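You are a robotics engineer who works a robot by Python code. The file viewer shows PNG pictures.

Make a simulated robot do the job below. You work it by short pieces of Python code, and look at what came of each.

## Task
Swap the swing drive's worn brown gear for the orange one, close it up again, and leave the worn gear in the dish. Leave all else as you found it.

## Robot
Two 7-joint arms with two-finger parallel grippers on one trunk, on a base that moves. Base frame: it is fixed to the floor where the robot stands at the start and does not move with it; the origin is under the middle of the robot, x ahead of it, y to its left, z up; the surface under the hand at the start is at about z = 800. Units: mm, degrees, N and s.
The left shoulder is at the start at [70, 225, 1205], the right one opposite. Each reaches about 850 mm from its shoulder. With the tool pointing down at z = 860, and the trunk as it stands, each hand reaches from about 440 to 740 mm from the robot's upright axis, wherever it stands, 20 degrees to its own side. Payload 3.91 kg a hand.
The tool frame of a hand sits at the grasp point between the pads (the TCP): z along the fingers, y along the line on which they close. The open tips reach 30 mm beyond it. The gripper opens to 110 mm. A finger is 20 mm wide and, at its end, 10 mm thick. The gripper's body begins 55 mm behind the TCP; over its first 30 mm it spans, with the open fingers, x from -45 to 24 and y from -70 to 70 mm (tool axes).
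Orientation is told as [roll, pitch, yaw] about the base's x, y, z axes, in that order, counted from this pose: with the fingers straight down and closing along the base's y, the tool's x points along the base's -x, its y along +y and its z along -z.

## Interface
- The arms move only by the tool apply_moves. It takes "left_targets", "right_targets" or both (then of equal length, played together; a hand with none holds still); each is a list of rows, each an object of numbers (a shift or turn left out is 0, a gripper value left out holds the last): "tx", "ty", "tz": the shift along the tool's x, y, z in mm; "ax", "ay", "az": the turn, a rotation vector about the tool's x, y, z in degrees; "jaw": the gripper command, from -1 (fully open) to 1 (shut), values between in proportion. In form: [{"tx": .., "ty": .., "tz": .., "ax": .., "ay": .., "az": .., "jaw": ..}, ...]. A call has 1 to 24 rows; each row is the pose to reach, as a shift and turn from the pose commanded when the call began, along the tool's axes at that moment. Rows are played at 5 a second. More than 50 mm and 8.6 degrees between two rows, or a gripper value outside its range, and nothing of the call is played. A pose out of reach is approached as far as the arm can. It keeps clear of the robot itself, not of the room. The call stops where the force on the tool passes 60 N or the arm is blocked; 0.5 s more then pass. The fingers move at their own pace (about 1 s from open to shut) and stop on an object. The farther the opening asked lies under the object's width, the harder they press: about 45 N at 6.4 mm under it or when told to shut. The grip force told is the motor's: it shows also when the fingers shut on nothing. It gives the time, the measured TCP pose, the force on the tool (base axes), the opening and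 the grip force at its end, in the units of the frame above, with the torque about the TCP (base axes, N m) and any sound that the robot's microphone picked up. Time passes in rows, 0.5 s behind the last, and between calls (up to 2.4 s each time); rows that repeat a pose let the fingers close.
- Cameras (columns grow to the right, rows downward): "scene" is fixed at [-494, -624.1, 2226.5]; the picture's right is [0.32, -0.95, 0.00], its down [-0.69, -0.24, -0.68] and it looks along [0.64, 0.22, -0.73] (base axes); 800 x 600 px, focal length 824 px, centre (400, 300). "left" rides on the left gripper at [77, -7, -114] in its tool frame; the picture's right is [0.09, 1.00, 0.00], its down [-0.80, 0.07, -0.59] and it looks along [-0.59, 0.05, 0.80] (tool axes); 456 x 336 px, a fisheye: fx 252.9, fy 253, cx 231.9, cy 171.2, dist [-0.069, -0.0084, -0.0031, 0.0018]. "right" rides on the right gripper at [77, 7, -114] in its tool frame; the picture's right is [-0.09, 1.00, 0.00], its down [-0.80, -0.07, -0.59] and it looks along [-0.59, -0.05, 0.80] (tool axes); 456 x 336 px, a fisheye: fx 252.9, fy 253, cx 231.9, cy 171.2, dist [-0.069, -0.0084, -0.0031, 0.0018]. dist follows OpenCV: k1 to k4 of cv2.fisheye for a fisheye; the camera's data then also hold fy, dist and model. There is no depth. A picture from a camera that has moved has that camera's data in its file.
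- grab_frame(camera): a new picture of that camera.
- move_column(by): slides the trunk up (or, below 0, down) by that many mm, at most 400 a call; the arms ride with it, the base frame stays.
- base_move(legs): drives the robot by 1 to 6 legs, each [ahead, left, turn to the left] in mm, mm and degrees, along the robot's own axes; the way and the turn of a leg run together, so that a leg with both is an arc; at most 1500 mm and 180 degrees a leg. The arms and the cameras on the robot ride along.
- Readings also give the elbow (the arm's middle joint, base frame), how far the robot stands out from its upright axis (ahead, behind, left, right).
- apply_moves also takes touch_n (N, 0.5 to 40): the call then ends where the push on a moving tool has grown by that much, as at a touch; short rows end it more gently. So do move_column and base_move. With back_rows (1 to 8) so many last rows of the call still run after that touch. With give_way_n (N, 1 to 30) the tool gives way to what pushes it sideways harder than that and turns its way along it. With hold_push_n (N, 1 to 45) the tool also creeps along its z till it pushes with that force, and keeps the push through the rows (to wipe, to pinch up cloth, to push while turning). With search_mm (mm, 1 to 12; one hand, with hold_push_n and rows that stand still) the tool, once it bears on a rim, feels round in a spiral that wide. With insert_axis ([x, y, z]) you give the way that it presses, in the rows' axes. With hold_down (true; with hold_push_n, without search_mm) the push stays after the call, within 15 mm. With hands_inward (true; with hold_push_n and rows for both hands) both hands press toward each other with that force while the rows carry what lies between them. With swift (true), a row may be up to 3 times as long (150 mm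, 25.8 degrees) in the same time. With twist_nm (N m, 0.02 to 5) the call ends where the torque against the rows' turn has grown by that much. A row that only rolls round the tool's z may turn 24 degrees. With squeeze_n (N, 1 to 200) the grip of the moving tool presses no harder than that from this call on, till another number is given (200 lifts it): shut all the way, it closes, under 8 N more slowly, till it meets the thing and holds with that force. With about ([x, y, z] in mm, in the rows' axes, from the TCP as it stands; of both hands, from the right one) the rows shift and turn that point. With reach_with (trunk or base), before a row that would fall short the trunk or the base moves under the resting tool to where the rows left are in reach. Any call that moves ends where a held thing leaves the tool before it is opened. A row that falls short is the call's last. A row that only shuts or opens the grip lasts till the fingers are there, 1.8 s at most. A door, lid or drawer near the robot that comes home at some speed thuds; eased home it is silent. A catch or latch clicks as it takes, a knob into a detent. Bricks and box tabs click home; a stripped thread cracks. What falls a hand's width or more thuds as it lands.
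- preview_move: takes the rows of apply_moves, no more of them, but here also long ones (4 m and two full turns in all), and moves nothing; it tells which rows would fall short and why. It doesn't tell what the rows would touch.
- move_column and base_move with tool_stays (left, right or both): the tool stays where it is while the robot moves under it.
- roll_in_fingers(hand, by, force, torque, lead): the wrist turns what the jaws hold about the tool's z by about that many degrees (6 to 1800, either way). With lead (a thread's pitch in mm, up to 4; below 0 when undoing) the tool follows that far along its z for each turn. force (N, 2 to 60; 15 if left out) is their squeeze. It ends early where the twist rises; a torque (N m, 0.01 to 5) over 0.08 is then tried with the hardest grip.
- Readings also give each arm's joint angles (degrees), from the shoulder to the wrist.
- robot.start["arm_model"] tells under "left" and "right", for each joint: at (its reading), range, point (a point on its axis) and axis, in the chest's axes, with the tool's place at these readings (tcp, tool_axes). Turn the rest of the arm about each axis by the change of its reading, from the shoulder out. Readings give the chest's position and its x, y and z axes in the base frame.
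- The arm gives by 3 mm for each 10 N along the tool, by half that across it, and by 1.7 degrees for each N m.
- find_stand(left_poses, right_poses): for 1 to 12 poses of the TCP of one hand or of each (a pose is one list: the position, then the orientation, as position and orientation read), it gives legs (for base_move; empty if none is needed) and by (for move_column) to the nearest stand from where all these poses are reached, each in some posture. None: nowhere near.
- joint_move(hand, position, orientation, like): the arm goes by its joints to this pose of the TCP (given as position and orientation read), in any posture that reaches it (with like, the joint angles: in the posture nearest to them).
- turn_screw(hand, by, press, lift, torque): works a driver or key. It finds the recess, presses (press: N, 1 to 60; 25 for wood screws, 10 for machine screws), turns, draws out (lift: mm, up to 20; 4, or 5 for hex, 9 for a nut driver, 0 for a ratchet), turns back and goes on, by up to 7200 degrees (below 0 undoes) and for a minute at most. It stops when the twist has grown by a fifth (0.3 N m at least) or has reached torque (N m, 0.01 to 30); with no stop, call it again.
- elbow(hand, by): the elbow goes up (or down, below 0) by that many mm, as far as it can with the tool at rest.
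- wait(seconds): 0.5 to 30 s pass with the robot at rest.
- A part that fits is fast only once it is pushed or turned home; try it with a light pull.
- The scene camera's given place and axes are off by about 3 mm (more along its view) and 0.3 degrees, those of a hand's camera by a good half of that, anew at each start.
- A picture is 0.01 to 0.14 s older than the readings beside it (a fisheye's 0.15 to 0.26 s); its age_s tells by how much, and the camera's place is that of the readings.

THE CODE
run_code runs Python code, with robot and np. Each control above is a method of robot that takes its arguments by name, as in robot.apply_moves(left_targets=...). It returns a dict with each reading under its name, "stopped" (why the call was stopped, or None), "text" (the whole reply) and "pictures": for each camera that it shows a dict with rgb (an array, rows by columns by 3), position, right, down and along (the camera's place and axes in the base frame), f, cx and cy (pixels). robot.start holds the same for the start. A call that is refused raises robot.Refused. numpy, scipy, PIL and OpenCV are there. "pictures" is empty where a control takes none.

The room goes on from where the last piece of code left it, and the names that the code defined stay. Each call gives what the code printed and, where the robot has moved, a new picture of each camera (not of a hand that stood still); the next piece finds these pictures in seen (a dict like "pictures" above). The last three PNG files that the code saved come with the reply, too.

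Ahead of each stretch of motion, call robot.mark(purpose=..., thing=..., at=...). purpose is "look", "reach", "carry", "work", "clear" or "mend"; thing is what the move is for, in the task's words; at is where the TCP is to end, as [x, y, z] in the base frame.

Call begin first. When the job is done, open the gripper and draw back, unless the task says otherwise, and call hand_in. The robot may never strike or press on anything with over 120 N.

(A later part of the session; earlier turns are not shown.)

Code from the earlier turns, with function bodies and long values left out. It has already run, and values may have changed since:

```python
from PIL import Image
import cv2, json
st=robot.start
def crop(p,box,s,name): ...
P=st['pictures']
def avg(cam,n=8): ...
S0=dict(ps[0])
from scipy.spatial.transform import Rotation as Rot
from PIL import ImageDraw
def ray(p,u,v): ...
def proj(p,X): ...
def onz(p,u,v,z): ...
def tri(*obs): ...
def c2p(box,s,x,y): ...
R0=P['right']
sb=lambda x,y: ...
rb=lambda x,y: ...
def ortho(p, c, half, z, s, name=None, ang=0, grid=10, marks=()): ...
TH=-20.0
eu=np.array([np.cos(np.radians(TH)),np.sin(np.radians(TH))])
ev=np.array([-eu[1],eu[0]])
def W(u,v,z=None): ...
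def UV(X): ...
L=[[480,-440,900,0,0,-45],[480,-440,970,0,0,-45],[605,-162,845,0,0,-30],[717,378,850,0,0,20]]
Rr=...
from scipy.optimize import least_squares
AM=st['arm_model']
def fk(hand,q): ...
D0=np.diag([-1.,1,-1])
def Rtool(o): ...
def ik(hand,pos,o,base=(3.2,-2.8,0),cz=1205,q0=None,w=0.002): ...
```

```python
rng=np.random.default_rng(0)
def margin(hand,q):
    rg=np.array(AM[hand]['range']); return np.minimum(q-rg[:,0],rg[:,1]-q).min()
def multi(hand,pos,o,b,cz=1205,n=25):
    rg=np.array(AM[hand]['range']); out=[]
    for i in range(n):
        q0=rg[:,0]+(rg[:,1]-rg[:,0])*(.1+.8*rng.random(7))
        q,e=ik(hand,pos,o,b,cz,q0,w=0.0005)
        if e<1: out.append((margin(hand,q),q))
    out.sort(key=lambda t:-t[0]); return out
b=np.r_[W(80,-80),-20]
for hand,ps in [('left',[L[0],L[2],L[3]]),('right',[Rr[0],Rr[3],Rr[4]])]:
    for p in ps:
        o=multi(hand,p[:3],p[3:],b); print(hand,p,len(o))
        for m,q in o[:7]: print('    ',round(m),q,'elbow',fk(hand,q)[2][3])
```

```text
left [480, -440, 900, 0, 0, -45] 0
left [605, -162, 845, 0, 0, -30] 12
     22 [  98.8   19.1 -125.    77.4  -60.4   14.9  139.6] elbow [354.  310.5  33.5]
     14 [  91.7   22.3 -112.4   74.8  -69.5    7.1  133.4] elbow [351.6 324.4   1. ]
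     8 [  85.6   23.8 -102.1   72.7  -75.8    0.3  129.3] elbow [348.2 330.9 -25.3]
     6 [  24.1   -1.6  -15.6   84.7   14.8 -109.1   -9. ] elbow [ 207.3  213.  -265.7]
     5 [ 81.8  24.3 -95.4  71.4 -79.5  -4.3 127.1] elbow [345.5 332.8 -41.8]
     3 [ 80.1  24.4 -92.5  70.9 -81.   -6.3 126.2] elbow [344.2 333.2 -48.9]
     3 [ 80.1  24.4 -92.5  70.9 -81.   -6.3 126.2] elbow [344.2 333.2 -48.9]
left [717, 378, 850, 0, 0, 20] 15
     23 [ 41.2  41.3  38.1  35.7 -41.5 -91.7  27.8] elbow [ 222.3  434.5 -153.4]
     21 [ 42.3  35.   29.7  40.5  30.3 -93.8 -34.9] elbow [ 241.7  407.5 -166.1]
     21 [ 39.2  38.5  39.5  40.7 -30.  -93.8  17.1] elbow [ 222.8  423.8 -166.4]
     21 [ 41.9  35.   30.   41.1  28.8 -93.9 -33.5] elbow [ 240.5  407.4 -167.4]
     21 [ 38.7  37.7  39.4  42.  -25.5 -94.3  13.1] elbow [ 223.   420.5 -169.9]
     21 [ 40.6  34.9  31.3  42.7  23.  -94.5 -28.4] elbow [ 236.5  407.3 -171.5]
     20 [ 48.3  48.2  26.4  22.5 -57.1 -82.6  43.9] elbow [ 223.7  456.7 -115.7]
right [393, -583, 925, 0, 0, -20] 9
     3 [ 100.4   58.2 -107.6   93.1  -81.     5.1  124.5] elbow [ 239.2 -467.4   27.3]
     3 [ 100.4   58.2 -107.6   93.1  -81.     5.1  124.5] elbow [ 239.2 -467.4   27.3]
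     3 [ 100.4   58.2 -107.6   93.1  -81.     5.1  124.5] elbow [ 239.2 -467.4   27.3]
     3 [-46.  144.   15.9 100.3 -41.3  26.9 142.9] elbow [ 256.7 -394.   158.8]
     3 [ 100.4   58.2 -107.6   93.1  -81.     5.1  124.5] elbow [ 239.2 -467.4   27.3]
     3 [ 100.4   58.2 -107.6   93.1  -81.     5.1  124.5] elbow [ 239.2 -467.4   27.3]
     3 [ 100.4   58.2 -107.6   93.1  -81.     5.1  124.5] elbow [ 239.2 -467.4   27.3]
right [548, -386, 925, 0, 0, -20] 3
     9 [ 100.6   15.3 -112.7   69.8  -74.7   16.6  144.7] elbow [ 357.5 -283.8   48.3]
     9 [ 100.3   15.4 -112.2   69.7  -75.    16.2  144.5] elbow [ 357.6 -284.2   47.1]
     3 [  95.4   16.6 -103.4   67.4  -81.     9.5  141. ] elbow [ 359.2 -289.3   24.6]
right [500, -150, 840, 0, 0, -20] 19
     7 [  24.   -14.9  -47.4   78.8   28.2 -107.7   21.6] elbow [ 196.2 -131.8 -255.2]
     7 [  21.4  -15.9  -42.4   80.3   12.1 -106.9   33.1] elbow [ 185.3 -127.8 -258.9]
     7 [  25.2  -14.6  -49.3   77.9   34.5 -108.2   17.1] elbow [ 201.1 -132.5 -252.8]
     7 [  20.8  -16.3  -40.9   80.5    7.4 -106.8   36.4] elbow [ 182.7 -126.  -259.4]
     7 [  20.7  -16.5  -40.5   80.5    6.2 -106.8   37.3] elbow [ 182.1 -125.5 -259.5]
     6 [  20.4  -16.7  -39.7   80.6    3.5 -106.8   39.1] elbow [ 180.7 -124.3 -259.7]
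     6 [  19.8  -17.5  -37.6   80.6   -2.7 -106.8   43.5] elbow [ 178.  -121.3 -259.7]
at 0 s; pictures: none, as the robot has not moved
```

```python
cur={'left':(np.array(st['left_position']),np.array(st['left_orientation'])),'right':(np.array(st['right_position']),np.array(st['right_orientation']))}
def row(p0,R0_,p,R,jaw=None):
    t=R0_.T@(np.array(p,float)-p0); a=np.degrees(Rot.from_matrix(R0_.T@R).as_rotvec())
    d=dict(tx=float(t[0]),ty=float(t[1]),tz=float(t[2]),ax=float(a[0]),ay=float(a[1]),az=float(a[2]))
    if jaw is not None: d['jaw']=float(jaw)
    return d
for hand,ps in [('right',Rr+[[441,-539,940,0,0,-20],[605,-162,845,0,0,0],[500,-150,840,0,0,20],[480,-250,840,0,0,20]]),('left',L)]:
    p0,o0=cur[hand]
    for p in ps:
        r=robot.preview_move(**{hand+'_targets':[row(p0,Rtool(o0),p[:3],Rtool(p[3:]))]})
        print(hand,p,r['text'])
```

```text
right [393, -583, 925, 0, 0, -20] every row is in reach
right [465, -609, 925, 0, 0, -20] every row is in reach
right [475, -360, 925, 0, 0, -20] every row is in reach
right [548, -386, 925, 0, 0, -20] every row is in reach
right [500, -150, 840, 0, 0, -20] right hand would fall short: row 1 (row 1: joint 1, 2, 7 at its end (1 is at the shoulder); short by 61.0 mm and 4.0 degrees; another posture of the arm reaches the last pose; with reach_with the robot looks for a place from which the rows are in reach)
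right [560, -230, 840, 0, 0, -20] right hand would fall short: row 1 (row 1: joint 1, 2 at its end (1 is at the shoulder); short by 52.0 mm and 3.0 degrees; another posture of the arm reaches the last pose; with reach_with the robot looks for a place from which the rows are in reach)
right [441, -539, 940, 0, 0, -20] every row is in reach
right [605, -162, 845, 0, 0, 0] right hand would fall short: row 1 (row 1: joint 1, 2 at its end (1 is at the shoulder); short by 116.0 mm and 0.0 degrees; another posture of the arm reaches the last pose; with reach_with the robot looks for a place from which the rows are in reach)
right [500, -150, 840, 0, 0, 20] right hand would fall short: row 1 (row 1: joint 1, 2 at its end (1 is at the shoulder); short by 61.0 mm and 4.0 degrees; another posture of the arm reaches the last pose; with reach_with the robot looks for a place from which the rows are in reach)
right [480, -250, 840, 0, 0, 20] every row is in reach
left [480, -440, 900, 0, 0, -45] left hand would fall short: row 1 (row 1: the arm would meet the robot's body; short by 316.0 mm and 33.0 degrees; no clear posture reaches the last pose from here; it does with the base 0.0 mm ahead and -300.0 to the left; with reach_with the robot looks for a place from which the rows are in reach)
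left [480, -440, 970, 0, 0, -45] left hand would fall short: row 1 (row 1: the arm would meet the robot's body; short by 308.0 mm and 33.0 degrees; no clear posture reaches the last pose from here; it does with the base 0.0 mm ahead and -300.0 to the left; with reach_with the robot looks for a place from which the rows are in reach)
left [605, -162, 845, 0, 0, -30] left hand would fall short: row 1 (row 1: the arm would meet the robot's body; short by 210.0 mm and 18.0 degrees; no clear posture reaches the last pose from here; it does with the base 71.0 mm ahead and -71.0 to the left; it does with the tool turned by [-15.0, -26.0, 0.0] degrees about the base axes; with reach_with the robot looks for a place from which the rows are in reach)
left [717, 378, 850, 0, 0, 20] left hand would fall short: row 1 (row 1: joint 3, 7 at its end (1 is at the shoulder); short by 381.0 mm and 12.0 degrees; no clear posture reaches the last pose from here; it does with the base 100.0 mm ahead and 0.0 to the left; it does with the tool turned by [10.0, -28.0, 0.0] degrees about the base axes; with reach_with the robot looks for a place from which the rows are in reach)
at 0 s; pictures: scene
```

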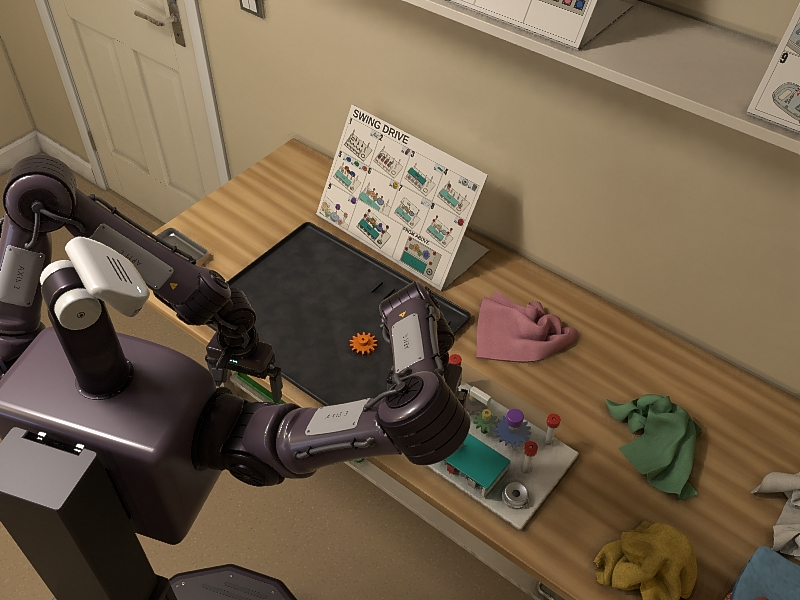

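```python
def best(hand,pos,o,b,cz,q0):
    Rb=Rot.from_euler('z',b[2],degrees=True).as_matrix()
    p=Rb.T@(np.array(pos,float)-np.array([b[0],b[1],cz])); Rt=Rb.T@Rtool(o)
    rg=np.array(AM[hand]['range'])
    def f(q):
        a,R,_=fk(hand,q); m=np.minimum(q-rg[:,0],rg[:,1]-q)
        return np.r_[a-p,200*Rot.from_matrix(R@Rt.T).as_rotvec(),0.6*np.exp(-m/12)]
    s=least_squares(f,np.array(q0,float),bounds=(rg[:,0],rg[:,1]),max_nfev=60)
    return s.x,np.linalg.norm(s.fun[:6])
qL=[35,20,10,60,0,-95,0]; qR=[35,20,-10,60,0,-95,0]
TL={'gear':(612,-258,895,-35),'gear hi':(612,-258,960,-35),'orange':(624,55,840,-20),'park':(560,-30,838,-20)}
TR={'NR':(569,-414,925,-20),'FR':(648,-414,925,-20),'FL':(649,-180,925,-20),'NL':(570,-180,925,-20),'cov hi':(604,-273,990,-20),'park':(560,-540,832,-20)}
for bu,bv in [(110,-230),(110,-300)]:
  for dz in [0,80,150,220]:
    b=np.r_[W(bu,bv),-20]; print('stand',bu,bv,dz)
    for hand,T,q0 in [('left',TL,qL),('right',TR,qR)]:
        s=''
        for n,t in T.items():
            q,e=best(hand,W(*t[:3]),[0,0,t[3]],b,1205+dz,q0); s+=' %s m%.0f(j%d) e%.0f |'%(n,margin(hand,q),1+np.argmin(np.minimum(q-np.array(AM[hand]['range'])[:,0],np.array(AM[hand]['range'])[:,1]-q)),e)
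        print('   ',hand,s)
```

```text
stand 110 -230 0
    left  gear m1(j6) e0 | gear hi m0(j6) e30 | orange m5(j6) e0 | park m2(j6) e0 |
    right  NR m0(j6) e36 | FR m0(j6) e22 | FL m1(j6) e0 | NL m0(j6) e20 | cov hi m0(j6) e56 | park m4(j6) e0 |
stand 110 -230 80
    left  gear m12(j6) e0 | gear hi m3(j6) e0 | orange m17(j6) e0 | park m15(j6) e0 |
    right  NR m2(j6) e0 | FR m5(j6) e0 | FL m7(j2) e0 | NL m5(j6) e0 | cov hi m0(j6) e17 | park m16(j6) e0 |
stand 110 -230 150
    left  gear m11(j2) e0 | gear hi m12(j2) e0 | orange m28(j2) e0 | park m24(j2) e0 |
    right  NR m12(j6) e0 | FR m16(j6) e0 | FL m8(j2) e0 | NL m13(j2) e0 | cov hi m5(j6) e0 | park m25(j2) e0 |
stand 110 -230 220
    left  gear m14(j2) e0 | gear hi m11(j2) e0 | orange m30(j2) e0 | park m30(j2) e0 |
    right  NR m23(j2) e0 | FR m23(j2) e0 | FL m10(j2) e0 | NL m14(j2) e0 | cov hi m16(j6) e0 | park m30(j2) e0 |
stand 110 -300 0
    left  gear m0(j6) e7 | gear hi m0(j6) e40 | orange m5(j6) e0 | park m2(j6) e0 |
    right  NR m0(j6) e35 | FR m0(j6) e19 | FL m0(j2) e8 | NL m0(j6) e6 | cov hi m0(j6) e47 | park m3(j6) e0 |
stand 110 -300 80
    left  gear m9(j6) e0 | gear hi m0(j6) e0 | orange m17(j6) e0 | park m15(j6) e0 |
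    right  NR m2(j6) e0 | FR m6(j6) e0 | FL m0(j2) e7 | NL m5(j2) e0 | cov hi m0(j6) e8 | park m16(j6) e0 |
stand 110 -300 150
    left  gear m16(j2) e0 | gear hi m10(j6) e0 | orange m31(j6) e0 | park m24(j2) e0 |
    right  NR m13(j6) e0 | FR m16(j6) e0 | FL m1(j2) e0 | NL m5(j2) e0 | cov hi m7(j6) e0 | park m24(j2) e0 |
stand 110 -300 220
    left  gear m20(j2) e0 | gear hi m16(j2) e0 | orange m35(j2) e0 | park m32(j2) e0 |
    right  NR m22(j2) e0 | FR m22(j2) e0 | FL m0(j2) e8 | NL m7(j2) e0 | cov hi m12(j2) e0 | park m29(j2) e0 |
at 0 s; pictures: none, as the robot has not moved
```

```python
L0=P['left']
lb=lambda x,y:c2p((0,0),2.5,x,y)
for a in [(0,172),(300,290),(600,405),(1040,580)]: print('edge L',UV(onz(L0,*lb(*a),800)))
for a in [(440,500),(520,552),(585,597),(160,305)]: print('edge S',UV(onz(S0,*a,800)))
print('board',UV(tri((S0,238,373),(L0,*lb(772,408)))[0]),tri((S0,238,373),(L0,*lb(772,408)))[1])
for z in [200,300,400,500,600]:
    print(z,UV(onz(L0,*lb(380,237),z)),UV(onz(L0,*lb(770,400),z)),UV(onz(S0,440,540,z)),UV(onz(S0,500,583,z)))
for a in [(300,5),(490,0),(570,55),(670,68),(760,42),(800,0)]:
    print('base rim',[np.linalg.norm(onz(L0,*lb(*a),z)[:2]).round() for z in (100,200,300)])
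ortho(S0,W(600,-450),400,800,1.4,'a.png',ang=-20,marks=[W(560,-540),W(620,-540),W(500,-540),W(560,-30),W(500,-30),W(620,-30)])
crop(S0,(150,340,620,600),2.5,'b.png')
```

```text
edge L [ 411.4 -408.1  800. ]
edge L [423.5 -81.7 800. ]
edge L [424.3 112.9 800. ]
edge L [418.8 660.9 800. ]
edge S [ 420.  -316.3  800. ]
edge S [ 426.7 -495.   800. ]
edge S [ 427.4 -631.2  800. ]
edge S [416.9 502.4 800. ]
board [442.7 295.  674.5] [4.8 4.8]
200 [ 640.5 -146.1  200. ] [643.1 581.8 200. ] [ 607.9 -202.2  200. ] [ 609.3 -391.8  200. ]
300 [ 596.1 -129.   300. ] [598.5 519.4 300. ] [ 565.5 -229.5  300. ] [ 566.8 -409.7  300. ]
400 [ 551.8 -111.9  400. ] [553.9 457.  400. ] [ 523.1 -256.8  400. ] [ 524.4 -427.6  400. ]
500 [507.4 -94.8 500. ] [509.2 394.6 500. ] [ 480.8 -284.1  500. ] [ 482.  -445.6  500. ]
600 [463.1 -77.7 600. ] [464.6 332.2 600. ] [ 438.4 -311.4  600. ] [ 439.5 -463.5  600. ]
base rim [np.float64(562.0), np.float64(519.0), np.float64(477.0)]
base rim [np.float64(269.0), np.float64(262.0), np.float64(255.0)]
base rim [np.float64(268.0), np.float64(265.0), np.float64(261.0)]
base rim [np.float64(269.0), np.float64(262.0), np.float64(256.0)]
base rim [np.float64(282.0), np.float64(264.0), np.float64(248.0)]
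base rim [np.float64(287.0), np.float64(260.0), np.float64(235.0)]
at 0 s; pictures: a.png, b.png
```

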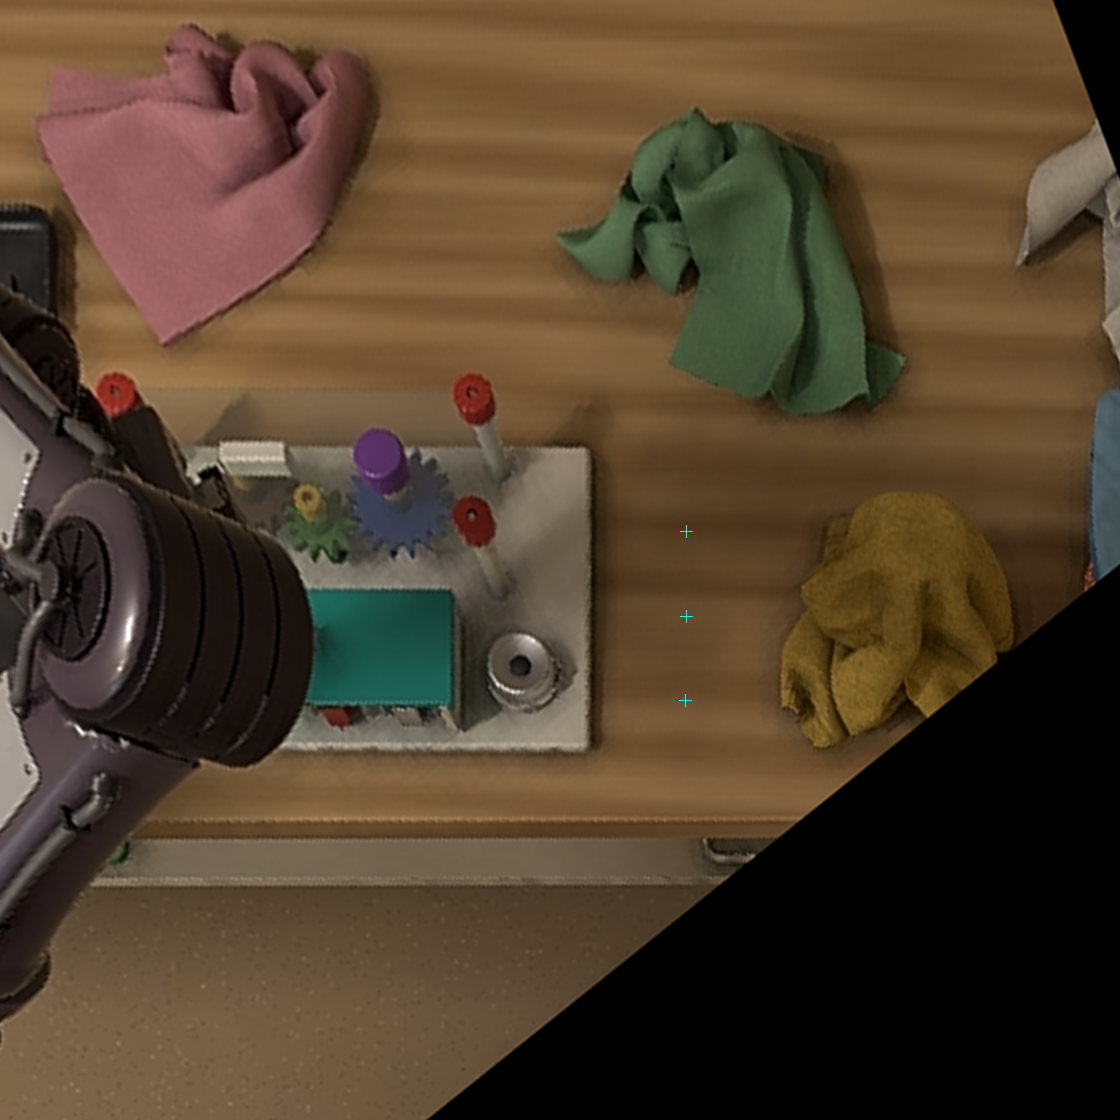

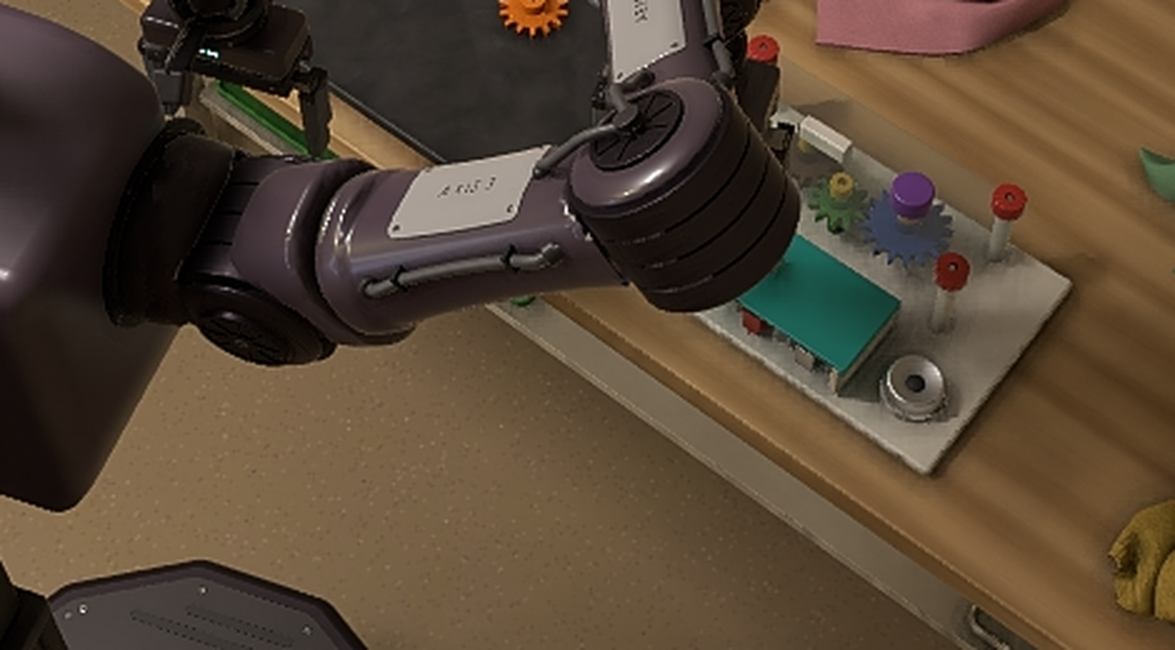

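```python
def show(r,hands=('left','right')):
    print('t',r.get('time_s'),'stopped:',r['stopped'])
    for h in hands:
        if h+'_position' in r:
            print(' ',h,'uv',UV(np.array(r[h+'_position'])),'o',r[h+'_orientation'],'F',r[h+'_ft_force'],'M',r[h+'_moment'],'w',r[h+'_width'],'g',r[h+'_grasp_force'],'q',r.get(h+'_joint angles'))
robot.mark(purpose='reach',thing='swing drive',at=[209.,-744.,1226.])
r=robot.move_column(by=200); print(r['text'])
th=np.radians(-20); d=W(110,-230)-np.array([3.,0.])
V=np.array([[np.sin(th),-(1-np.cos(th))],[1-np.cos(th),np.sin(th)]])/th
leg=np.linalg.solve(V,d); print(leg)
r=robot.base_move(legs=[[float(leg[0]),float(leg[1]),-20.0]]); print(r['text']); last=r
```

```text
time_s: 3.0
left_position: [300.9, -63.2, 1200.2]
left_orientation: [0.1, 0.1, 0.0]
left_ft_force: [0.2, -0.6, 0.7]
left_moment: [0.01, -0.04, 0.01]
left_width: 110.0
left_grasp_force: 0.0
left_joint angles: [153.5, -9.8, -124.0, 120.4, -20.4, 34.8, -137.0]
left_elbow: [210.2, 158.6, 1663.2]
right_position: [343.9, -399.4, 1225.6]
right_orientation: [0.2, 0.2, 0.0]
right_ft_force: [-0.4, 0.3, 0.9]
right_moment: [0.04, 0.0, 0.05]
right_width: 110.0
right_grasp_force: 0.0
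right_joint angles: [6.6, 126.9, -10.0, 126.8, -64.8, 27.6, 127.5]
right_elbow: [68.3, -468.3, 1584.4]
trunk travel left (down, up): [-900.0, 40.0]
robot x, y, heading: [3.0, 1.6, -0.1]
stands out: [396.0, 265.0, 285.0, 550.0]
chest position: [4.0, -2.6, 1404.3]
chest axes: [[1.0, 0.0, -0.0029], [0.0, 1.0, 0.0023], [0.0029, -0.0023, 1.0]]
[  65.8 -247.4]
time_s: 5.3
left_position: [284.7, -406.4, 1202.2]
left_orientation: [0.0, 0.1, -20.3]
left_ft_force: [0.8, 0.4, -1.1]
left_moment: [0.0, -0.03, -0.04]
left_width: 110.0
left_grasp_force: 0.0
left_joint angles: [153.6, -9.6, -124.0, 120.6, -20.4, 34.8, -137.1]
left_elbow: [276.7, -172.0, 1661.2]
right_position: [208.5, -737.9, 1228.0]
right_orientation: [-0.2, 0.2, -20.0]
right_ft_force: [-0.1, 0.1, -0.1]
right_moment: [-0.01, 0.01, 0.04]
right_width: 110.0
right_grasp_force: 0.0
right_joint angles: [6.6, 127.0, -9.8, 126.9, -64.9, 27.6, 127.7]
right_elbow: [-73.7, -709.3, 1584.3]
trunk travel left (down, up): [-900.0, 40.0]
robot x, y, heading: [20.4, -250.5, -20.3]
stands out: [395.0, 265.0, 289.0, 545.0]
chest position: [24.4, -249.9, 1404.0]
chest axes: [[0.9386, -0.3451, -0.0022], [0.3451, 0.9386, -0.0005], [0.0022, -0.0002, 1.0]]
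at 5 s; pictures: scene, right, left
```

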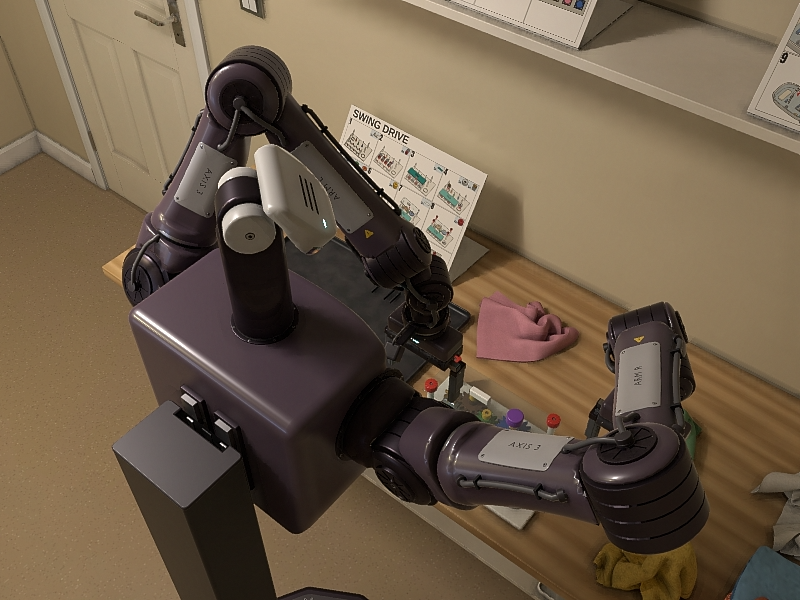

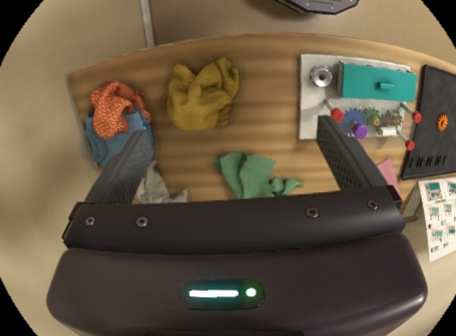

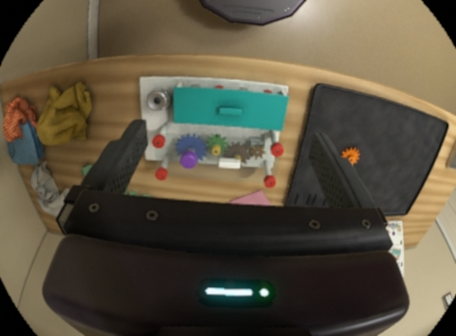

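```python
V1=dict(seen)
B=np.array([23.,-250.,-20.2])
pR=W(585,-370,1040); pL=W(570,-110,1040)
q1,e=best('right',pR,[0,0,-20],B,1404,qR); print(q1,e)
q2,e=best('left',pL,[0,0,-20],B,1404,qL); print(q2,e)
robot.mark(purpose='reach',thing='purple knob',at=[float(x) for x in pR])
try:
    r=robot.joint_move(hand='right',position=[float(x) for x in pR],orientation=[0,0,-20],like=[float(x) for x in q1]); print(r['text']); last=r
except robot.Refused as e: print('refused',e)
```

```text
[  11.1   -1.1  -12.5  100.7    3.9 -111.9    8.7] 0.005299152641858321
[   9.5   -1.3  -16.7  102.7    3.7 -112.4   13.4] 0.005825428265359032
refused it found no way there; nothing moved
at 5 s; pictures: scene
```

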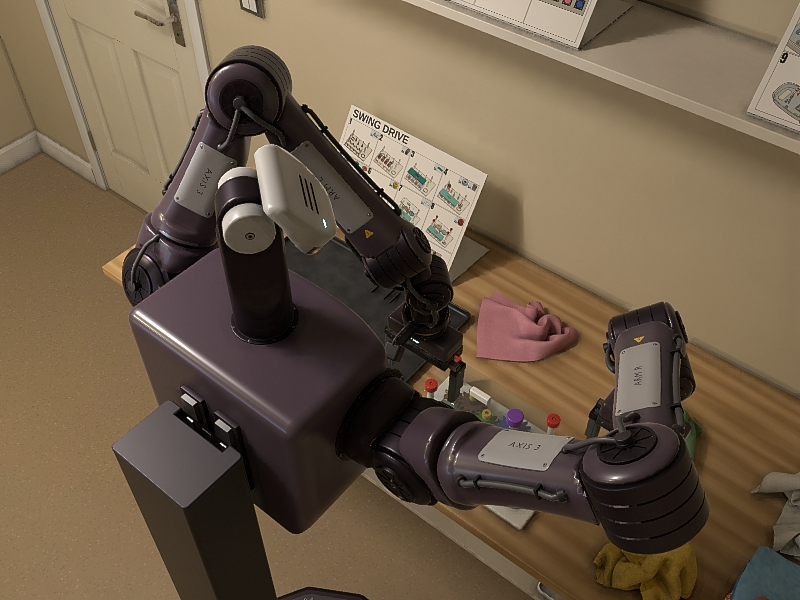

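```python
Rb=Rot.from_euler('z',B[2],degrees=True).as_matrix()
def fkw(hand,q,cz=1404):
    a,R,pts=fk(hand,q); o=np.array([B[0],B[1],cz]); return Rb@a+o,Rb@R,pts@Rb.T+o
for hand,qq in [('right',q1),('left',q2)]:
    qa=np.array(last[hand+'_joint angles']); print(hand)
    for t in np.linspace(0,1,9):
        a,R,pts=fkw(hand,qa+(qq-qa)*t); print('  ',UV(a),R[:,2].round(2),'elbow',UV(pts[3]))
for hand,p in [('right',pR),('left',pL)]:
    p0=np.array(last[hand+'_position']);o0=last[hand+'_orientation']
    print(robot.preview_move(**{hand+'_targets':[row(p0,Rtool(o0),p,Rtool([0,0,-20]))]})['text'])
```

```text
right
   [ 442.9 -621.3 1230.5] [ 0. -0. -1.] elbow [ 171.  -691.  1584.3]
   [ 527.7 -598.7 1205.5] [ 0.3 -0.  -0.9] elbow [ 178.5 -730.9 1511.2]
   [ 603.4 -579.3 1200.5] [ 0.6 -0.1 -0.8] elbow [ 188.6 -748.9 1430.3]
   [ 660.2 -573.2 1200.8] [ 0.8 -0.2 -0.6] elbow [ 200.6 -743.7 1347.8]
   [ 692.7 -576.5 1188.7] [ 0.8 -0.4 -0.5] elbow [ 213.5 -715.6 1270.2]
   [ 699.2 -572.8 1154.3] [ 0.7 -0.5 -0.6] elbow [ 226.3 -666.7 1203.6]
   [ 680.8 -542.2 1103.3] [ 0.5 -0.5 -0.7] elbow [ 237.6 -601.  1153. ]
   [ 641.1 -473.  1056.4] [ 0.2 -0.3 -0.9] elbow [ 246.1 -523.6 1122.6]
   [ 585. -370. 1040.] [ 0. -0. -1.] elbow [ 250.9 -440.3 1114.4]
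left
   [ 402.3 -283.7 1202.8] [ 0. -0. -1.] elbow [ 314.2  -66.  1661.9]
   [ 313.  -412.4 1207.8] [-0.3 -0.3 -0.9] elbow [ 384.8  -63.1 1609.5]
   [ 249.6 -512.7 1298.5] [-0.5 -0.6 -0.6] elbow [ 436.8  -59.2 1538.9]
   [ 270.  -559.4 1431.3] [-0.5 -0.9 -0.1] elbow [ 465.9  -54.2 1455.9]
   [ 384.8 -541.5 1527.3] [-0.1 -1.   0.2] elbow [ 469.4  -48.  1367.6]
   [ 543.5 -464.8 1520.1] [ 0.4 -0.9  0.1] elbow [ 446.4  -40.7 1281.5]
   [ 662.7 -349.5 1397.7] [ 0.7 -0.7 -0.3] elbow [ 398.4  -32.3 1205.4]
   [ 675.4 -223.  1210.6] [ 0.5 -0.3 -0.8] elbow [ 328.8  -23.1 1146.6]
   [ 570. -110. 1040.] [ 0. -0. -1.] elbow [ 243.7  -13.1 1111.4]
right hand would fall short: row 1 (row 1: joint 1, 2 at its end (1 is at the shoulder); short by 54.0 mm and 0.0 degrees; another posture of the arm reaches the last pose; with reach_with the robot looks for a place from which the rows are in reach)
left hand would fall short: row 1 (row 1: joint 3, 7 at its end (1 is at the shoulder); short by 62.0 mm and 0.0 degrees; another posture of the arm reaches the last pose; with reach_with the robot looks for a place from which the rows are in reach)
at 5 s; pictures: scene
```

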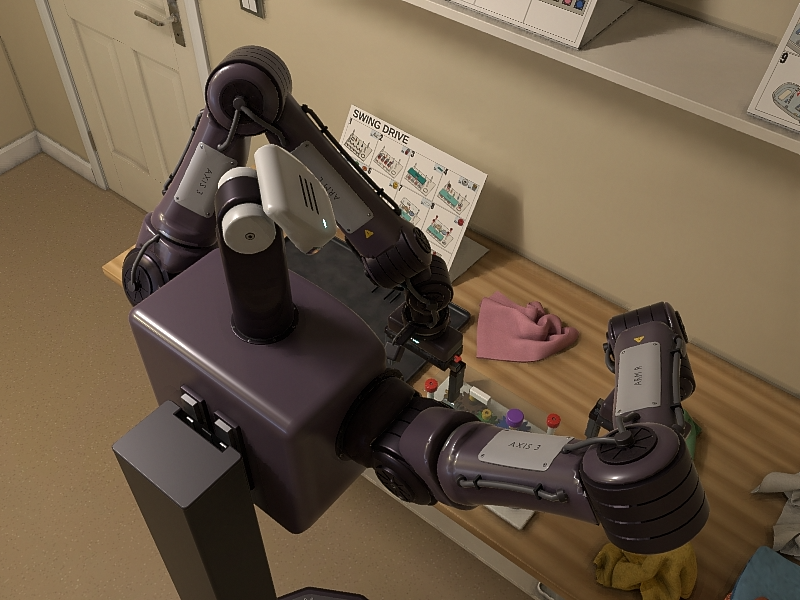

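```python
def sweep(hand,pos,yaw,q0,cz=1404,zs=range(-280,200,30)):
    p=Rb.T@(np.array(pos,float)-np.array([B[0],B[1],cz])); Rt=Rb.T@Rtool([0,0,yaw]); q=np.array(q0,float); out=[]
    for ez in zs:
        def f(q_):
            a,R,pts=fk(hand,q_); return np.r_[a-p,200*Rot.from_matrix(R@Rt.T).as_rotvec(),0.1*(pts[3,2]-ez),0.001*(q_-q)]
        s=least_squares(f,q,max_nfev=80); q=s.x
        if abs(s.fun[6])<1: out.append((ez,q.copy()))
    return out
def dev(hand,qa,qb):
    Ps=np.array([fkw(hand,qa+(qb-qa)*t)[0] for t in np.linspace(0,1,15)]); a,b=Ps[0],Ps[-1]; d=(b-a)/np.linalg.norm(b-a)
    t=np.clip((Ps-a)@d,0,np.linalg.norm(b-a)); return np.linalg.norm(Ps-a-t[:,None]*d,axis=1).max().round(), (min(a[2],b[2])-Ps[:,2].min()).round()
for hand,p,q0,nm in [('right',pR,[30,20,0,90,-30,-100,30],'hover'),('right',W(649,-414,925),[30,20,0,90,-30,-100,30],'FR'),('right',W(604,-273,935),[30,20,0,90,-30,-100,30],'handle'),('left',pL,[30,20,0,90,-30,-100,30],'hover'),('left',W(612,-258,895),[30,20,0,90,-30,-100,30],'gear'),('left',W(624,55,840),[30,20,0,90,-30,-100,30],'orange')]:
    print(hand,nm)
    for ez,q in sweep(hand,p,-20,q0):
        print('  ',ez,q,round(margin(hand,q)),dev(hand,np.array(last[hand+'_joint angles']),q) if nm=='hover' else '')
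```

```text
right hover
   -280 [  11.9  -14.2    4.7   98.5  -37.9 -114.5   33.4] 1 (np.float64(186.0), np.float64(0.0))
   -250 [  18.9  -26.8   22.7   93.   -70.7 -123.2   51.5] -8 (np.float64(193.0), np.float64(0.0))
   -220 [  26.1  -34.6   36.9   89.   -86.9 -132.3   58.5] -17 (np.float64(211.0), np.float64(0.0))
   -190 [  34.1  -40.3   51.    85.9  -97.7 -141.3   61.4] -26 (np.float64(230.0), np.float64(0.0))
   -160 [  43.2  -44.1   66.    83.3 -106.2 -150.1   62. ] -35 (np.float64(250.0), np.float64(0.0))
   -130 [  53.3  -46.1   82.    80.9 -113.7 -158.9   61.2] -44 (np.float64(282.0), np.float64(0.0))
   -100 [  63.9  -46.    99.    78.5 -120.9 -167.9   59.1] -53 (np.float64(321.0), np.float64(0.0))
   -70 [  74.3  -43.5  116.5   75.9 -128.7 -177.4   55.6] -62 (np.float64(364.0), np.float64(0.0))
   -40 [  83.7  -38.1  135.    72.7 -138.4 -188.    49.4] -73 (np.float64(410.0), np.float64(4.0))
   -10 [  91.5  -26.5  158.2   68.  -155.5 -201.7   35.2] -87 (np.float64(464.0), np.float64(20.0))
right FR
   -190 [  51.3   -7.4   78.6   10.8 -128.6 -168.9   94.3] -54 
right handle
   -280 [ 15.8  -6.6 -18.1  76.2 -17.  -93.5  36. ] 16 
   -250 [ 29.3  -4.4 -15.8  59.8 -80.2 -85.8  95.8] 4 
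   -220 [ 39.6   4.1 -37.9  56.8 -86.3 -64.  114.7] -2 
   -190 [ 48.1   9.3 -57.2  58.3 -83.4 -46.3 123.5] 1 
   -160 [ 56.   11.8 -73.2  60.3 -79.2 -32.5 130.2] 5 
   -130 [ 63.6  12.4 -87.5  62.4 -74.4 -20.9 136.3] 10 
   -100 [  70.8   11.6 -100.7   64.7  -68.7  -10.7  142.6] 15 
   -70 [  77.6    9.6 -113.3   67.1  -62.1   -1.6  149.4] 22 
   -40 [  84.2    6.2 -125.5   69.6  -53.9    6.6  157.2] 15 
   -10 [  90.6    1.1 -138.    72.2  -43.4   13.9  166.6] 5 
   20 [  97.    -6.8 -152.7   75.   -28.    20.5  179.6] -8 
   50 [ 102.2  -22.  -175.2   76.9   -0.    24.5  202.3] -30 
left hover
   -280 [   9.6  -16.7    2.4  100.1  -42.4 -115.7   40. ] -1 (np.float64(429.0), np.float64(0.0))
   -250 [  15.4  -29.2   18.9   95.2  -71.7 -124.2   55.6] -9 (np.float64(452.0), np.float64(0.0))
   -220 [  22.   -37.5   32.5   91.6  -87.2 -132.9   61.8] -18 (np.float64(478.0), np.float64(0.0))
   -190 [  29.6  -43.6   46.3   88.7  -97.8 -141.4   64.4] -26 (np.float64(509.0), np.float64(0.0))
   -160 [  38.7  -48.    61.3   86.2 -106.2 -149.7   65. ] -35 (np.float64(544.0), np.float64(0.0))
   -130 [  49.4  -50.6   77.8   83.9 -113.7 -158.1   64.3] -43 (np.float64(582.0), np.float64(0.0))
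   -100 [  61.   -51.    95.6   81.7 -120.9 -166.6   62.3] -52 (np.float64(622.0), np.float64(0.0))
   -70 [  72.6  -48.9  114.2   79.3 -128.6 -175.5   59. ] -60 (np.float64(662.0), np.float64(0.0))
   -40 [  83.1  -43.9  133.1   76.4 -137.9 -185.3   53.4] -70 (np.float64(700.0), np.float64(0.0))
   -10 [  91.6  -33.7  154.7   72.5 -152.5 -197.1   41.9] -82 (np.float64(739.0), np.float64(0.0))
left gear
   -190 [  45.2  -26.6   62.3   10.2 -133.7 -170.7  120.6] -56 
left orange
   -220 [  44.2    1.3   89.9    9.9 -139.8 -172.    83.1] -57
at 5 s; pictures: none, as the robot has not moved
```

```python
def jac(hand,q):
    a,R,_=fk(hand,q); J=np.zeros((6,7))
    for i in range(7):
        d=np.zeros(7);d[i]=.01;a2,R2,_=fk(hand,q+d); J[:,i]=np.r_[a2-a,200*Rot.from_matrix(R2@R.T).as_rotvec()]/.01
    return J
def walk(hand,pos,yaw,q0,sign=1,n=16,step=16):
    q,e=best(hand,pos,[0,0,yaw],B,1404,q0); out=[q.copy()]
    p=Rb.T@(np.array(pos,float)-np.array([B[0],B[1],1404])); Rt=Rb.T@Rtool([0,0,yaw]); prev=None
    for k in range(n):
        nv=np.linalg.svd(jac(hand,q))[2][-1]
        if prev is None: nv*=np.sign(nv[1])*sign
        elif nv@prev<0: nv=-nv
        prev=nv; q=q+step*nv
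        for it in range(4):
            a,R,_=fk(hand,q); q=q-np.linalg.pinv(jac(hand,q))@np.r_[a-p,200*Rot.from_matrix(R@Rt.T).as_rotvec()]
        out.append(q.copy())
    return out
for hand,p,nm in [('right',pR,'hover'),('right',W(649,-414,925),'FR'),('left',pL,'hover'),('left',W(612,-258,895),'gear'),('left',W(624,55,840),'orange')]:
    print(hand,nm)
    for q in walk(hand,p,-20,qL,step=20,n=14):
        print('  ',q,round(margin(hand,q)),UV(fkw(hand,q)[2][3]),dev(hand,np.array(last[hand+'_joint angles']),q) if nm=='hover' else '')
```

```text
right hover
   [  11.1   -1.1  -12.5  100.7    3.9 -111.9    8.7] 3 [ 250.9 -440.3 1114.4] (np.float64(206.0), np.float64(0.0))
   [  12.8    3.4  -18.8  100.1   19.6 -112.5   -0.7] 2 [ 259.  -461.8 1116.8] (np.float64(219.0), np.float64(0.0))
   [  15.7    7.6  -25.5   98.8   35.1 -114.1   -9.8] 1 [ 271.7 -482.1 1122.5] (np.float64(233.0), np.float64(0.0))
   [  19.6   11.8  -32.6   96.9   50.1 -116.7  -18.5] -2 [ 288.7 -501.4 1132. ] (np.float64(248.0), np.float64(0.0))
   [  24.6   15.8  -40.6   94.3   64.4 -120.8  -26.4] -6 [ 309.1 -519.9 1145.9] (np.float64(263.0), np.float64(0.0))
   [  30.7   19.7  -49.8   91.4   77.5 -126.5  -32.9] -11 [ 331.7 -537.6 1164.8] (np.float64(274.0), np.float64(0.0))
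   [  38.    23.2  -60.5   88.5   88.9 -133.7  -37.3] -19 [ 355.1 -553.1 1188.8] (np.float64(281.0), np.float64(0.0))
   [  46.1   25.8  -72.4   85.7   98.6 -142.1  -39.6] -27 [ 378.  -564.5 1216.8] (np.float64(284.0), np.float64(0.0))
   [  54.6   27.1  -85.2   83.1  107.  -151.   -40.1] -36 [ 399.3 -569.9 1247.1] (np.float64(284.0), np.float64(0.0))
   [  63.2   26.8  -98.3   80.6  114.7 -160.1  -39.1] -45 [ 418.8 -568.6 1278.3] (np.float64(283.0), np.float64(0.0))
   [  71.3   24.8 -111.5   78.1  122.2 -169.4  -36.8] -54 [ 436.1 -560.  1309. ] (np.float64(281.0), np.float64(0.0))
   [  78.5   21.2 -124.4   75.5  129.8 -178.7  -33.1] -64 [ 450.9 -544.  1337.9] (np.float64(276.0), np.float64(2.0))
   [  84.4   16.1 -136.6   72.9  138.  -187.6  -27.8] -73 [ 462.4 -520.9 1363. ] (np.float64(271.0), np.float64(8.0))
   [  88.8   10.  -148.1   70.2  147.  -195.8  -20.8] -81 [ 470.1 -492.3 1382.5] (np.float64(268.0), np.float64(16.0))
   [  91.6    3.2 -158.7   67.6  156.9 -202.5  -12. ] -87 [ 473.7 -460.5 1395.4] (np.float64(263.0), np.float64(31.0))
right FR
   [ 19.7  -0.8  -1.   71.1 -20.1 -91.   21.1] 22 [ 293.8 -446.  1129.3] 
   [ 21.3  -0.    0.9  68.8 -35.  -90.4  34. ] 23 [ 301.7 -450.9 1132.9] 
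   [ 23.8   1.3   1.6  65.4 -49.2 -89.2  47.1] 24 [ 313.3 -457.9 1138.8] 
   [ 27.1   3.4   0.1  61.1 -62.3 -86.5  60.4] 22 [ 327.9 -468.4 1147.6] 
   [ 30.8   6.6  -5.   56.8 -72.5 -81.2  73.1] 11 [ 343.6 -483.6 1159.3] 
   [ 34.8  10.8 -14.3  53.8 -78.4 -72.6  83.6] 6 [ 358.1 -502.3 1173.5] 
   [ 39.1  15.3 -26.5  52.6 -80.6 -61.8  92. ] 3 [ 371.3 -521.2 1190.1] 
   [ 43.9  19.2 -39.8  52.7 -80.3 -50.4  98.7] 4 [ 383.8 -537.7 1208.9] 
   [ 49.3  22.4 -53.6  53.7 -78.5 -39.2 104.7] 5 [ 396.  -550.4 1229.7] 
   [ 55.3  24.6 -67.7  55.2 -75.7 -28.4 110.5] 8 [ 408.3 -559.  1252.4] 
   [ 61.8  25.7 -81.8  57.  -71.9 -18.2 116.4] 12 [ 420.5 -563.1 1276.5] 
   [ 68.5  25.6 -95.8  59.2 -67.1  -8.7 122.6] 17 [ 432.2 -562.5 1301.7] 
   [  75.2   24.3 -109.5   61.5  -61.2   -0.   129.4] 23 [ 443.3 -557.  1327.4] 
   [  81.5   21.8 -122.8   64.   -54.     7.7  136.9] 24 [ 453.2 -546.4 1352.8] 
   [  87.1   18.1 -135.4   66.5  -45.4   14.3  145.2] 12 [ 461.5 -530.7 1376.8] 
left hover
   [   9.5   -1.3  -16.7  102.7    3.7 -112.4   13.4] 3 [ 243.7  -13.1 1111.4] (np.float64(415.0), np.float64(0.0))
   [  11.6    3.3  -23.1  102.2   19.4 -113.     4.3] 2 [ 253.9    8.9 1113.8] (np.float64(411.0), np.float64(0.0))
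   [  14.8    7.6  -29.8  101.    34.9 -114.6   -4.6] 0 [ 268.8   29.4 1119.7] (np.float64(408.0), np.float64(0.0))
   [  19.2   11.7  -37.    99.1   50.  -117.3  -13.1] -2 [ 288.    48.4 1129.4] (np.float64(405.0), np.float64(0.0))
   [  24.6   15.6  -45.1   96.7   64.3 -121.3  -20.7] -6 [ 310.5   66.2 1143.7] (np.float64(402.0), np.float64(0.0))
   [  31.3   19.2  -54.4   93.9   77.3 -126.9  -26.9] -12 [ 335.4   82.7 1163.3] (np.float64(398.0), np.float64(0.0))
   [  38.9   22.3  -65.    91.1   88.8 -134.   -31.2] -19 [ 360.9   96.5 1188.1] (np.float64(395.0), np.float64(0.0))
   [  47.4   24.5  -76.8   88.4   98.7 -142.2  -33.4] -27 [ 385.5  105.8 1217. ] (np.float64(391.0), np.float64(0.0))
   [  56.2   25.2  -89.4   85.9  107.4 -151.   -33.8] -36 [ 408.2  109.  1248.5] (np.float64(389.0), np.float64(0.0))
   [  64.9   24.4 -102.3   83.4  115.4 -160.1  -32.7] -45 [ 428.5  105.1 1281. ] (np.float64(387.0), np.float64(0.0))
   [  73.1   21.8 -115.1   81.   123.2 -169.3  -30.3] -54 [ 445.9   93.7 1313.2] (np.float64(387.0), np.float64(0.0))
   [  80.3   17.6 -127.6   78.4  131.2 -178.4  -26.4] -63 [ 459.8   74.6 1343.3] (np.float64(386.0), np.float64(0.0))
   [  86.1   11.9 -139.4   75.9  139.8 -187.1  -20.8] -72 [ 469.6   48.5 1369.1] (np.float64(384.0), np.float64(0.0))
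   [  90.3    5.3 -150.5   73.3  149.2 -194.9  -13.5] -80 [ 474.7   17.1 1388.9] (np.float64(381.0), np.float64(0.0))
   [  93.1   -1.8 -160.8   71.1  159.4 -201.    -4.5] -86 [ 475.   -17.  1401.8] (np.float64(374.0), np.float64(0.0))
left gear
   [ 28.7  -9.7 -27.8  52.4 -34.8 -80.7  63.5] 13 [ 331.8  -60.5 1154.7] 
   [ 32.8  -8.5 -30.5  48.2 -47.2 -76.8  76.8] 14 [ 349.7  -55.5 1165.7] 
   [ 38.   -7.4 -36.3  43.4 -57.1 -70.4  89.2] 16 [ 369.9  -51.4 1180.9] 
   [ 43.5  -6.6 -45.3  39.2 -63.8 -61.3 100. ] 16 [ 389.3  -49.3 1199. ] 
   [ 48.9  -6.2 -56.6  36.3 -67.6 -50.3 109.2] 16 [ 405.6  -49.8 1217.7] 
   [ 53.8  -6.3 -69.2  34.9 -69.2 -38.4 117.3] 15 [ 418.4  -52.3 1235.5] 
   [ 58.5  -6.8 -82.2  35.1 -69.1 -26.3 124.9] 15 [ 428.4  -55.9 1252.3] 
   [ 62.9  -7.6 -95.3  36.5 -67.4 -14.5 132.6] 15 [ 436.7  -60.1 1268.9] 
   [  67.4   -8.7 -108.2   39.1  -63.9   -3.3  140.8] 14 [ 443.7  -64.8 1286.1] 
   [  71.9  -10.2 -120.5   42.5  -58.7    6.7  149.6] 13 [ 449.5  -71.  1304.4] 
   [  76.4  -12.4 -132.3   46.3  -51.5   15.2  159.3] 11 [ 453.4  -79.7 1323.7] 
   [  80.6  -15.2 -143.2   50.   -42.4   21.9  169.6] 2 [ 454.6  -91.2 1342.4] 
   [  84.2  -18.8 -153.6   53.2  -32.    26.8  180.5] -9 [ 452.6 -105.7 1358.8] 
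   [  86.9  -22.8 -163.6   55.5  -20.5   30.1  191.6] -20 [ 447.4 -122.3 1371.1] 
   [  88.5  -27.2 -173.6   56.8   -8.4   31.7  202.8] -31 [ 439.5 -140.  1378.1] 
left orange
   [ 18.1   9.2   3.1  58.7 -31.9 -75.5  25.4] 32 [ 286.7   48.3 1128.9] 
   [ 20.7  13.   -1.4  55.5 -43.6 -71.7  39. ] 36 [ 297.5   66.2 1137.4] 
   [ 24.1  17.2  -8.8  52.1 -52.9 -65.8  51.8] 31 [ 311.1   84.8 1149.5] 
   [ 28.3  21.3 -19.2  49.3 -59.1 -57.9  63.1] 25 [ 325.9  102.1 1164.6] 
   [ 33.   25.  -31.7  47.6 -62.5 -48.6  72.9] 21 [ 340.7  116.3 1181.5] 
   [ 38.2  27.9 -45.3  46.9 -63.7 -38.9  81.6] 20 [ 355.   127.1 1199.2] 
   [ 43.8  30.  -59.6  47.2 -63.3 -29.1  89.5] 21 [ 368.8  134.4 1217.3] 
   [ 49.7  31.3 -74.1  48.2 -61.4 -19.8  97.2] 23 [ 382.4  138.6 1235.8] 
   [ 55.7  31.6 -88.6  49.8 -58.2 -10.9 104.9] 26 [ 395.7  139.6 1254.8] 
   [  61.8   31.  -103.    51.8  -53.8   -2.8  112.9] 30 [ 409.   137.2 1274. ] 
   [  67.7   29.4 -117.    54.   -48.1    4.4  121.4] 30 [ 422.   131.  1293.3] 
   [  73.1   26.7 -130.6   56.4  -40.9   10.6  130.4] 16 [ 434.6  120.6 1311.8] 
   [  77.7   23.1 -143.5   58.5  -32.5   15.6  140.1] 4 [ 446.2  105.7 1328.6] 
   [  81.2   18.5 -155.6   60.4  -22.8   19.2  150.3] -9 [ 456.2   86.6 1342.3] 
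   [  83.4   13.3 -167.2   61.6  -12.3   21.5  161. ] -20 [ 464.    64.  1351.6]
at 5 s; pictures: none, as the robot has not moved
```

```python
qo=[80,25,-112,75,-62,0,40]
pR=W(600,-385,1020); pL=W(605,-140,1020)
for hand,yaw,T in [('right',70,{'hover':pR,'knob':W(599,-356,935),'NR':W(569,-414,925),'FR':W(649,-414,925),'handle':W(604,-273,930),'cov hi':W(604,-273,1000),'cov away':W(604,-520,1000),'park':W(520,-540,832),'park2':W(640,-540,832)}),('left',-110,{'hover':pL,'NL':W(570,-180,925),'FL':W(649,-180,925),'gear':W(612,-258,895),'gear hi':W(612,-258,970),'orange':W(624,55,840),'park':W(520,-30,838),'park2':W(640,-30,838)})]:
    for n,p in T.items():
        q,e=best(hand,p,[0,0,yaw],B,1404,qo)
        print(hand,n,q,round(margin(hand,q)),round(e,1),UV(fkw(hand,q)[2][3]),dev(hand,np.array(last[hand+'_joint angles']),q) if n=='hover' else '')
```

```text
right hover [  95.4   29.2 -121.6   89.7  -61.     5.    60.2] 23 0.0 [ 442.7 -582.3 1420.6] (np.float64(53.0), np.float64(6.0))
right knob [  81.    22.3 -117.8   77.1  -57.8   -1.3   56.2] 26 0.0 [ 452.5 -548.2 1352.2] 
right NR [  78.7   34.1 -116.2   85.3  -56.8   -6.6   51.2] 27 0.0 [ 424.6 -604.2 1346.6] 
right FR [  78.6   23.1 -116.8   62.9  -57.4    4.3   43.3] 27 0.0 [ 448.8 -552.  1341.2] 
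right handle [  78.7    8.5 -116.5   66.9  -59.8    0.4   60.8] 24 0.0 [ 465.2 -477.7 1338.2] 
right cov hi [  88.4   11.7 -116.1   77.2  -63.8    4.3   66.6] 20 0.0 [ 470.3 -493.9 1388.7] 
right cov away [  91.5   46.4 -120.2   86.   -61.     3.2   39.9] 23 0.0 [ 392.4 -655.7 1401.7] 
right park [  57.5   49.2 -104.3   77.5  -47.3  -12.1   26.1] 37 0.0 [ 347.9 -665.1 1288.5] 
right park2 [  62.8   26.8 -109.5   40.4  -50.8    6.5   19.9] 33 0.0 [ 415.8 -569.5 1273.3] 
left hover [  95.4   17.1 -122.    84.4  -60.4    8.    68.2] 24 0.0 [ 466.5   71.3 1421.2] (np.float64(100.0), np.float64(0.0))
left NL [  78.6   11.4 -117.1   75.5  -59.2   -3.7   65.9] 25 0.0 [ 465.1   41.2 1337. ] 
left FL [  76.7    2.2 -116.8   50.3  -60.6    6.3   53.1] 23 0.0 [ 465.3   -7.4 1326.5] 
left gear [  67.9   -8.8 -109.7   39.5  -63.4   -2.1   51.8] 14 0.0 [ 444.5  -65.5 1288.2] 
left gear hi [  80.8   -3.7 -113.4   57.4  -66.     4.2   64.1] 18 0.0 [ 467.9  -38.5 1349.1] 
left orange [  64.4   30.5 -109.1   52.7  -51.5    0.4   26.5] 32 0.0 [ 414.6  135.  1282.3] 
left park [  61.3   36.2 -108.5   80.8  -51.1  -17.2   42.6] 33 0.0 [ 394.7  161.3 1276.7] 
left park2 [  64.7   18.  -110.7   45.9  -53.2    0.9   32.9] 31 0.0 [ 435.5   74.2 1273.4]
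at 5 s; pictures: none, as the robot has not moved
```

```python
fl=lambda a:[float(x) for x in a]
q1,e=best('right',pR,[0,0,70],B,1404,qo); q2,e=best('left',pL,[0,0,-110],B,1404,qo)
robot.mark(purpose='reach',thing='left red nuts of the cover',at=fl(pL))
r=robot.joint_move(hand='left',position=fl(pL),orientation=[0,0,-110],like=fl(q2)); show(r); last=r
robot.mark(purpose='reach',thing='purple knob',at=fl(pR))
r=robot.joint_move(hand='right',position=fl(pR),orientation=[0,0,70],like=fl(q1)); show(r); last=r
print(r['text'])
```

```text
t 10.6 stopped: None
  left uv [ 605.  -140.  1019.2] o [-0.1, -0.1, -110.0] F [-0.1, 0.6, 0.5] M [-0.02, -0.02, 0.01] w 110.0 g 0.0 q [94.7, 19.4, -119.4, 86.5, -62.2, 6.0, 67.7]
  right uv [ 448.1 -625.4 1227. ] o [0.2, 0.1, -20.3] F [-0.3, 0.5, 0.2] M [-0.01, -0.01, 0.01] w 110.0 g 0.2 q [7.4, 127.1, -10.3, 126.9, -65.1, 28.0, 127.3]
t 15.2 stopped: None
  left uv [ 605.  -139.5 1019.2] o [-0.1, -0.1, -110.0] F [0.4, 0.5, 0.0] M [0.05, 0.0, 0.02] w 110.0 g 0.1 q [94.2, 19.7, -118.5, 86.7, -62.9, 5.3, 67.6]
  right uv [ 598.9 -383.  1020.5] o [0.0, -0.2, 70.1] F [0.4, -0.6, 0.1] M [-0.01, 0.01, 0.02] w 110.0 g 0.1 q [95.6, 30.4, -120.2, 91.9, -62.2, 3.8, 60.9]
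time_s: 15.2
left_position: [520.8, -338.0, 1019.2]
left_orientation: [-0.1, -0.1, -110.0]
left_ft_force: [0.4, 0.5, 0.0]
left_moment: [0.05, 0.0, 0.02]
left_width: 110.0
left_grasp_force: 0.1
left_joint angles: [94.2, 19.7, -118.5, 86.7, -62.9, 5.3, 67.6]
left_elbow: [470.0, -81.6, 1411.7]
right_position: [431.8, -564.7, 1020.5]
right_orientation: [0.0, -0.2, 70.1]
right_ft_force: [0.4, -0.6, 0.1]
right_moment: [-0.01, 0.01, 0.02]
right_width: 110.0
right_grasp_force: 0.1
right_joint angles: [95.6, 30.4, -120.2, 91.9, -62.2, 3.8, 60.9]
right_elbow: [213.3, -705.5, 1415.5]
trunk travel left (down, up): [-900.0, 40.0]
robot x, y, heading: [20.3, -250.8, -20.3]
stands out: [568.0, 265.0, 386.0, 442.0]
chest position: [28.5, -251.6, 1401.6]
chest axes: [[0.9385, -0.3454, -0.0048], [0.3454, 0.9385, 0.0004], [0.0044, -0.002, 1.0]]
at 15 s; pictures: scene, right, left
```

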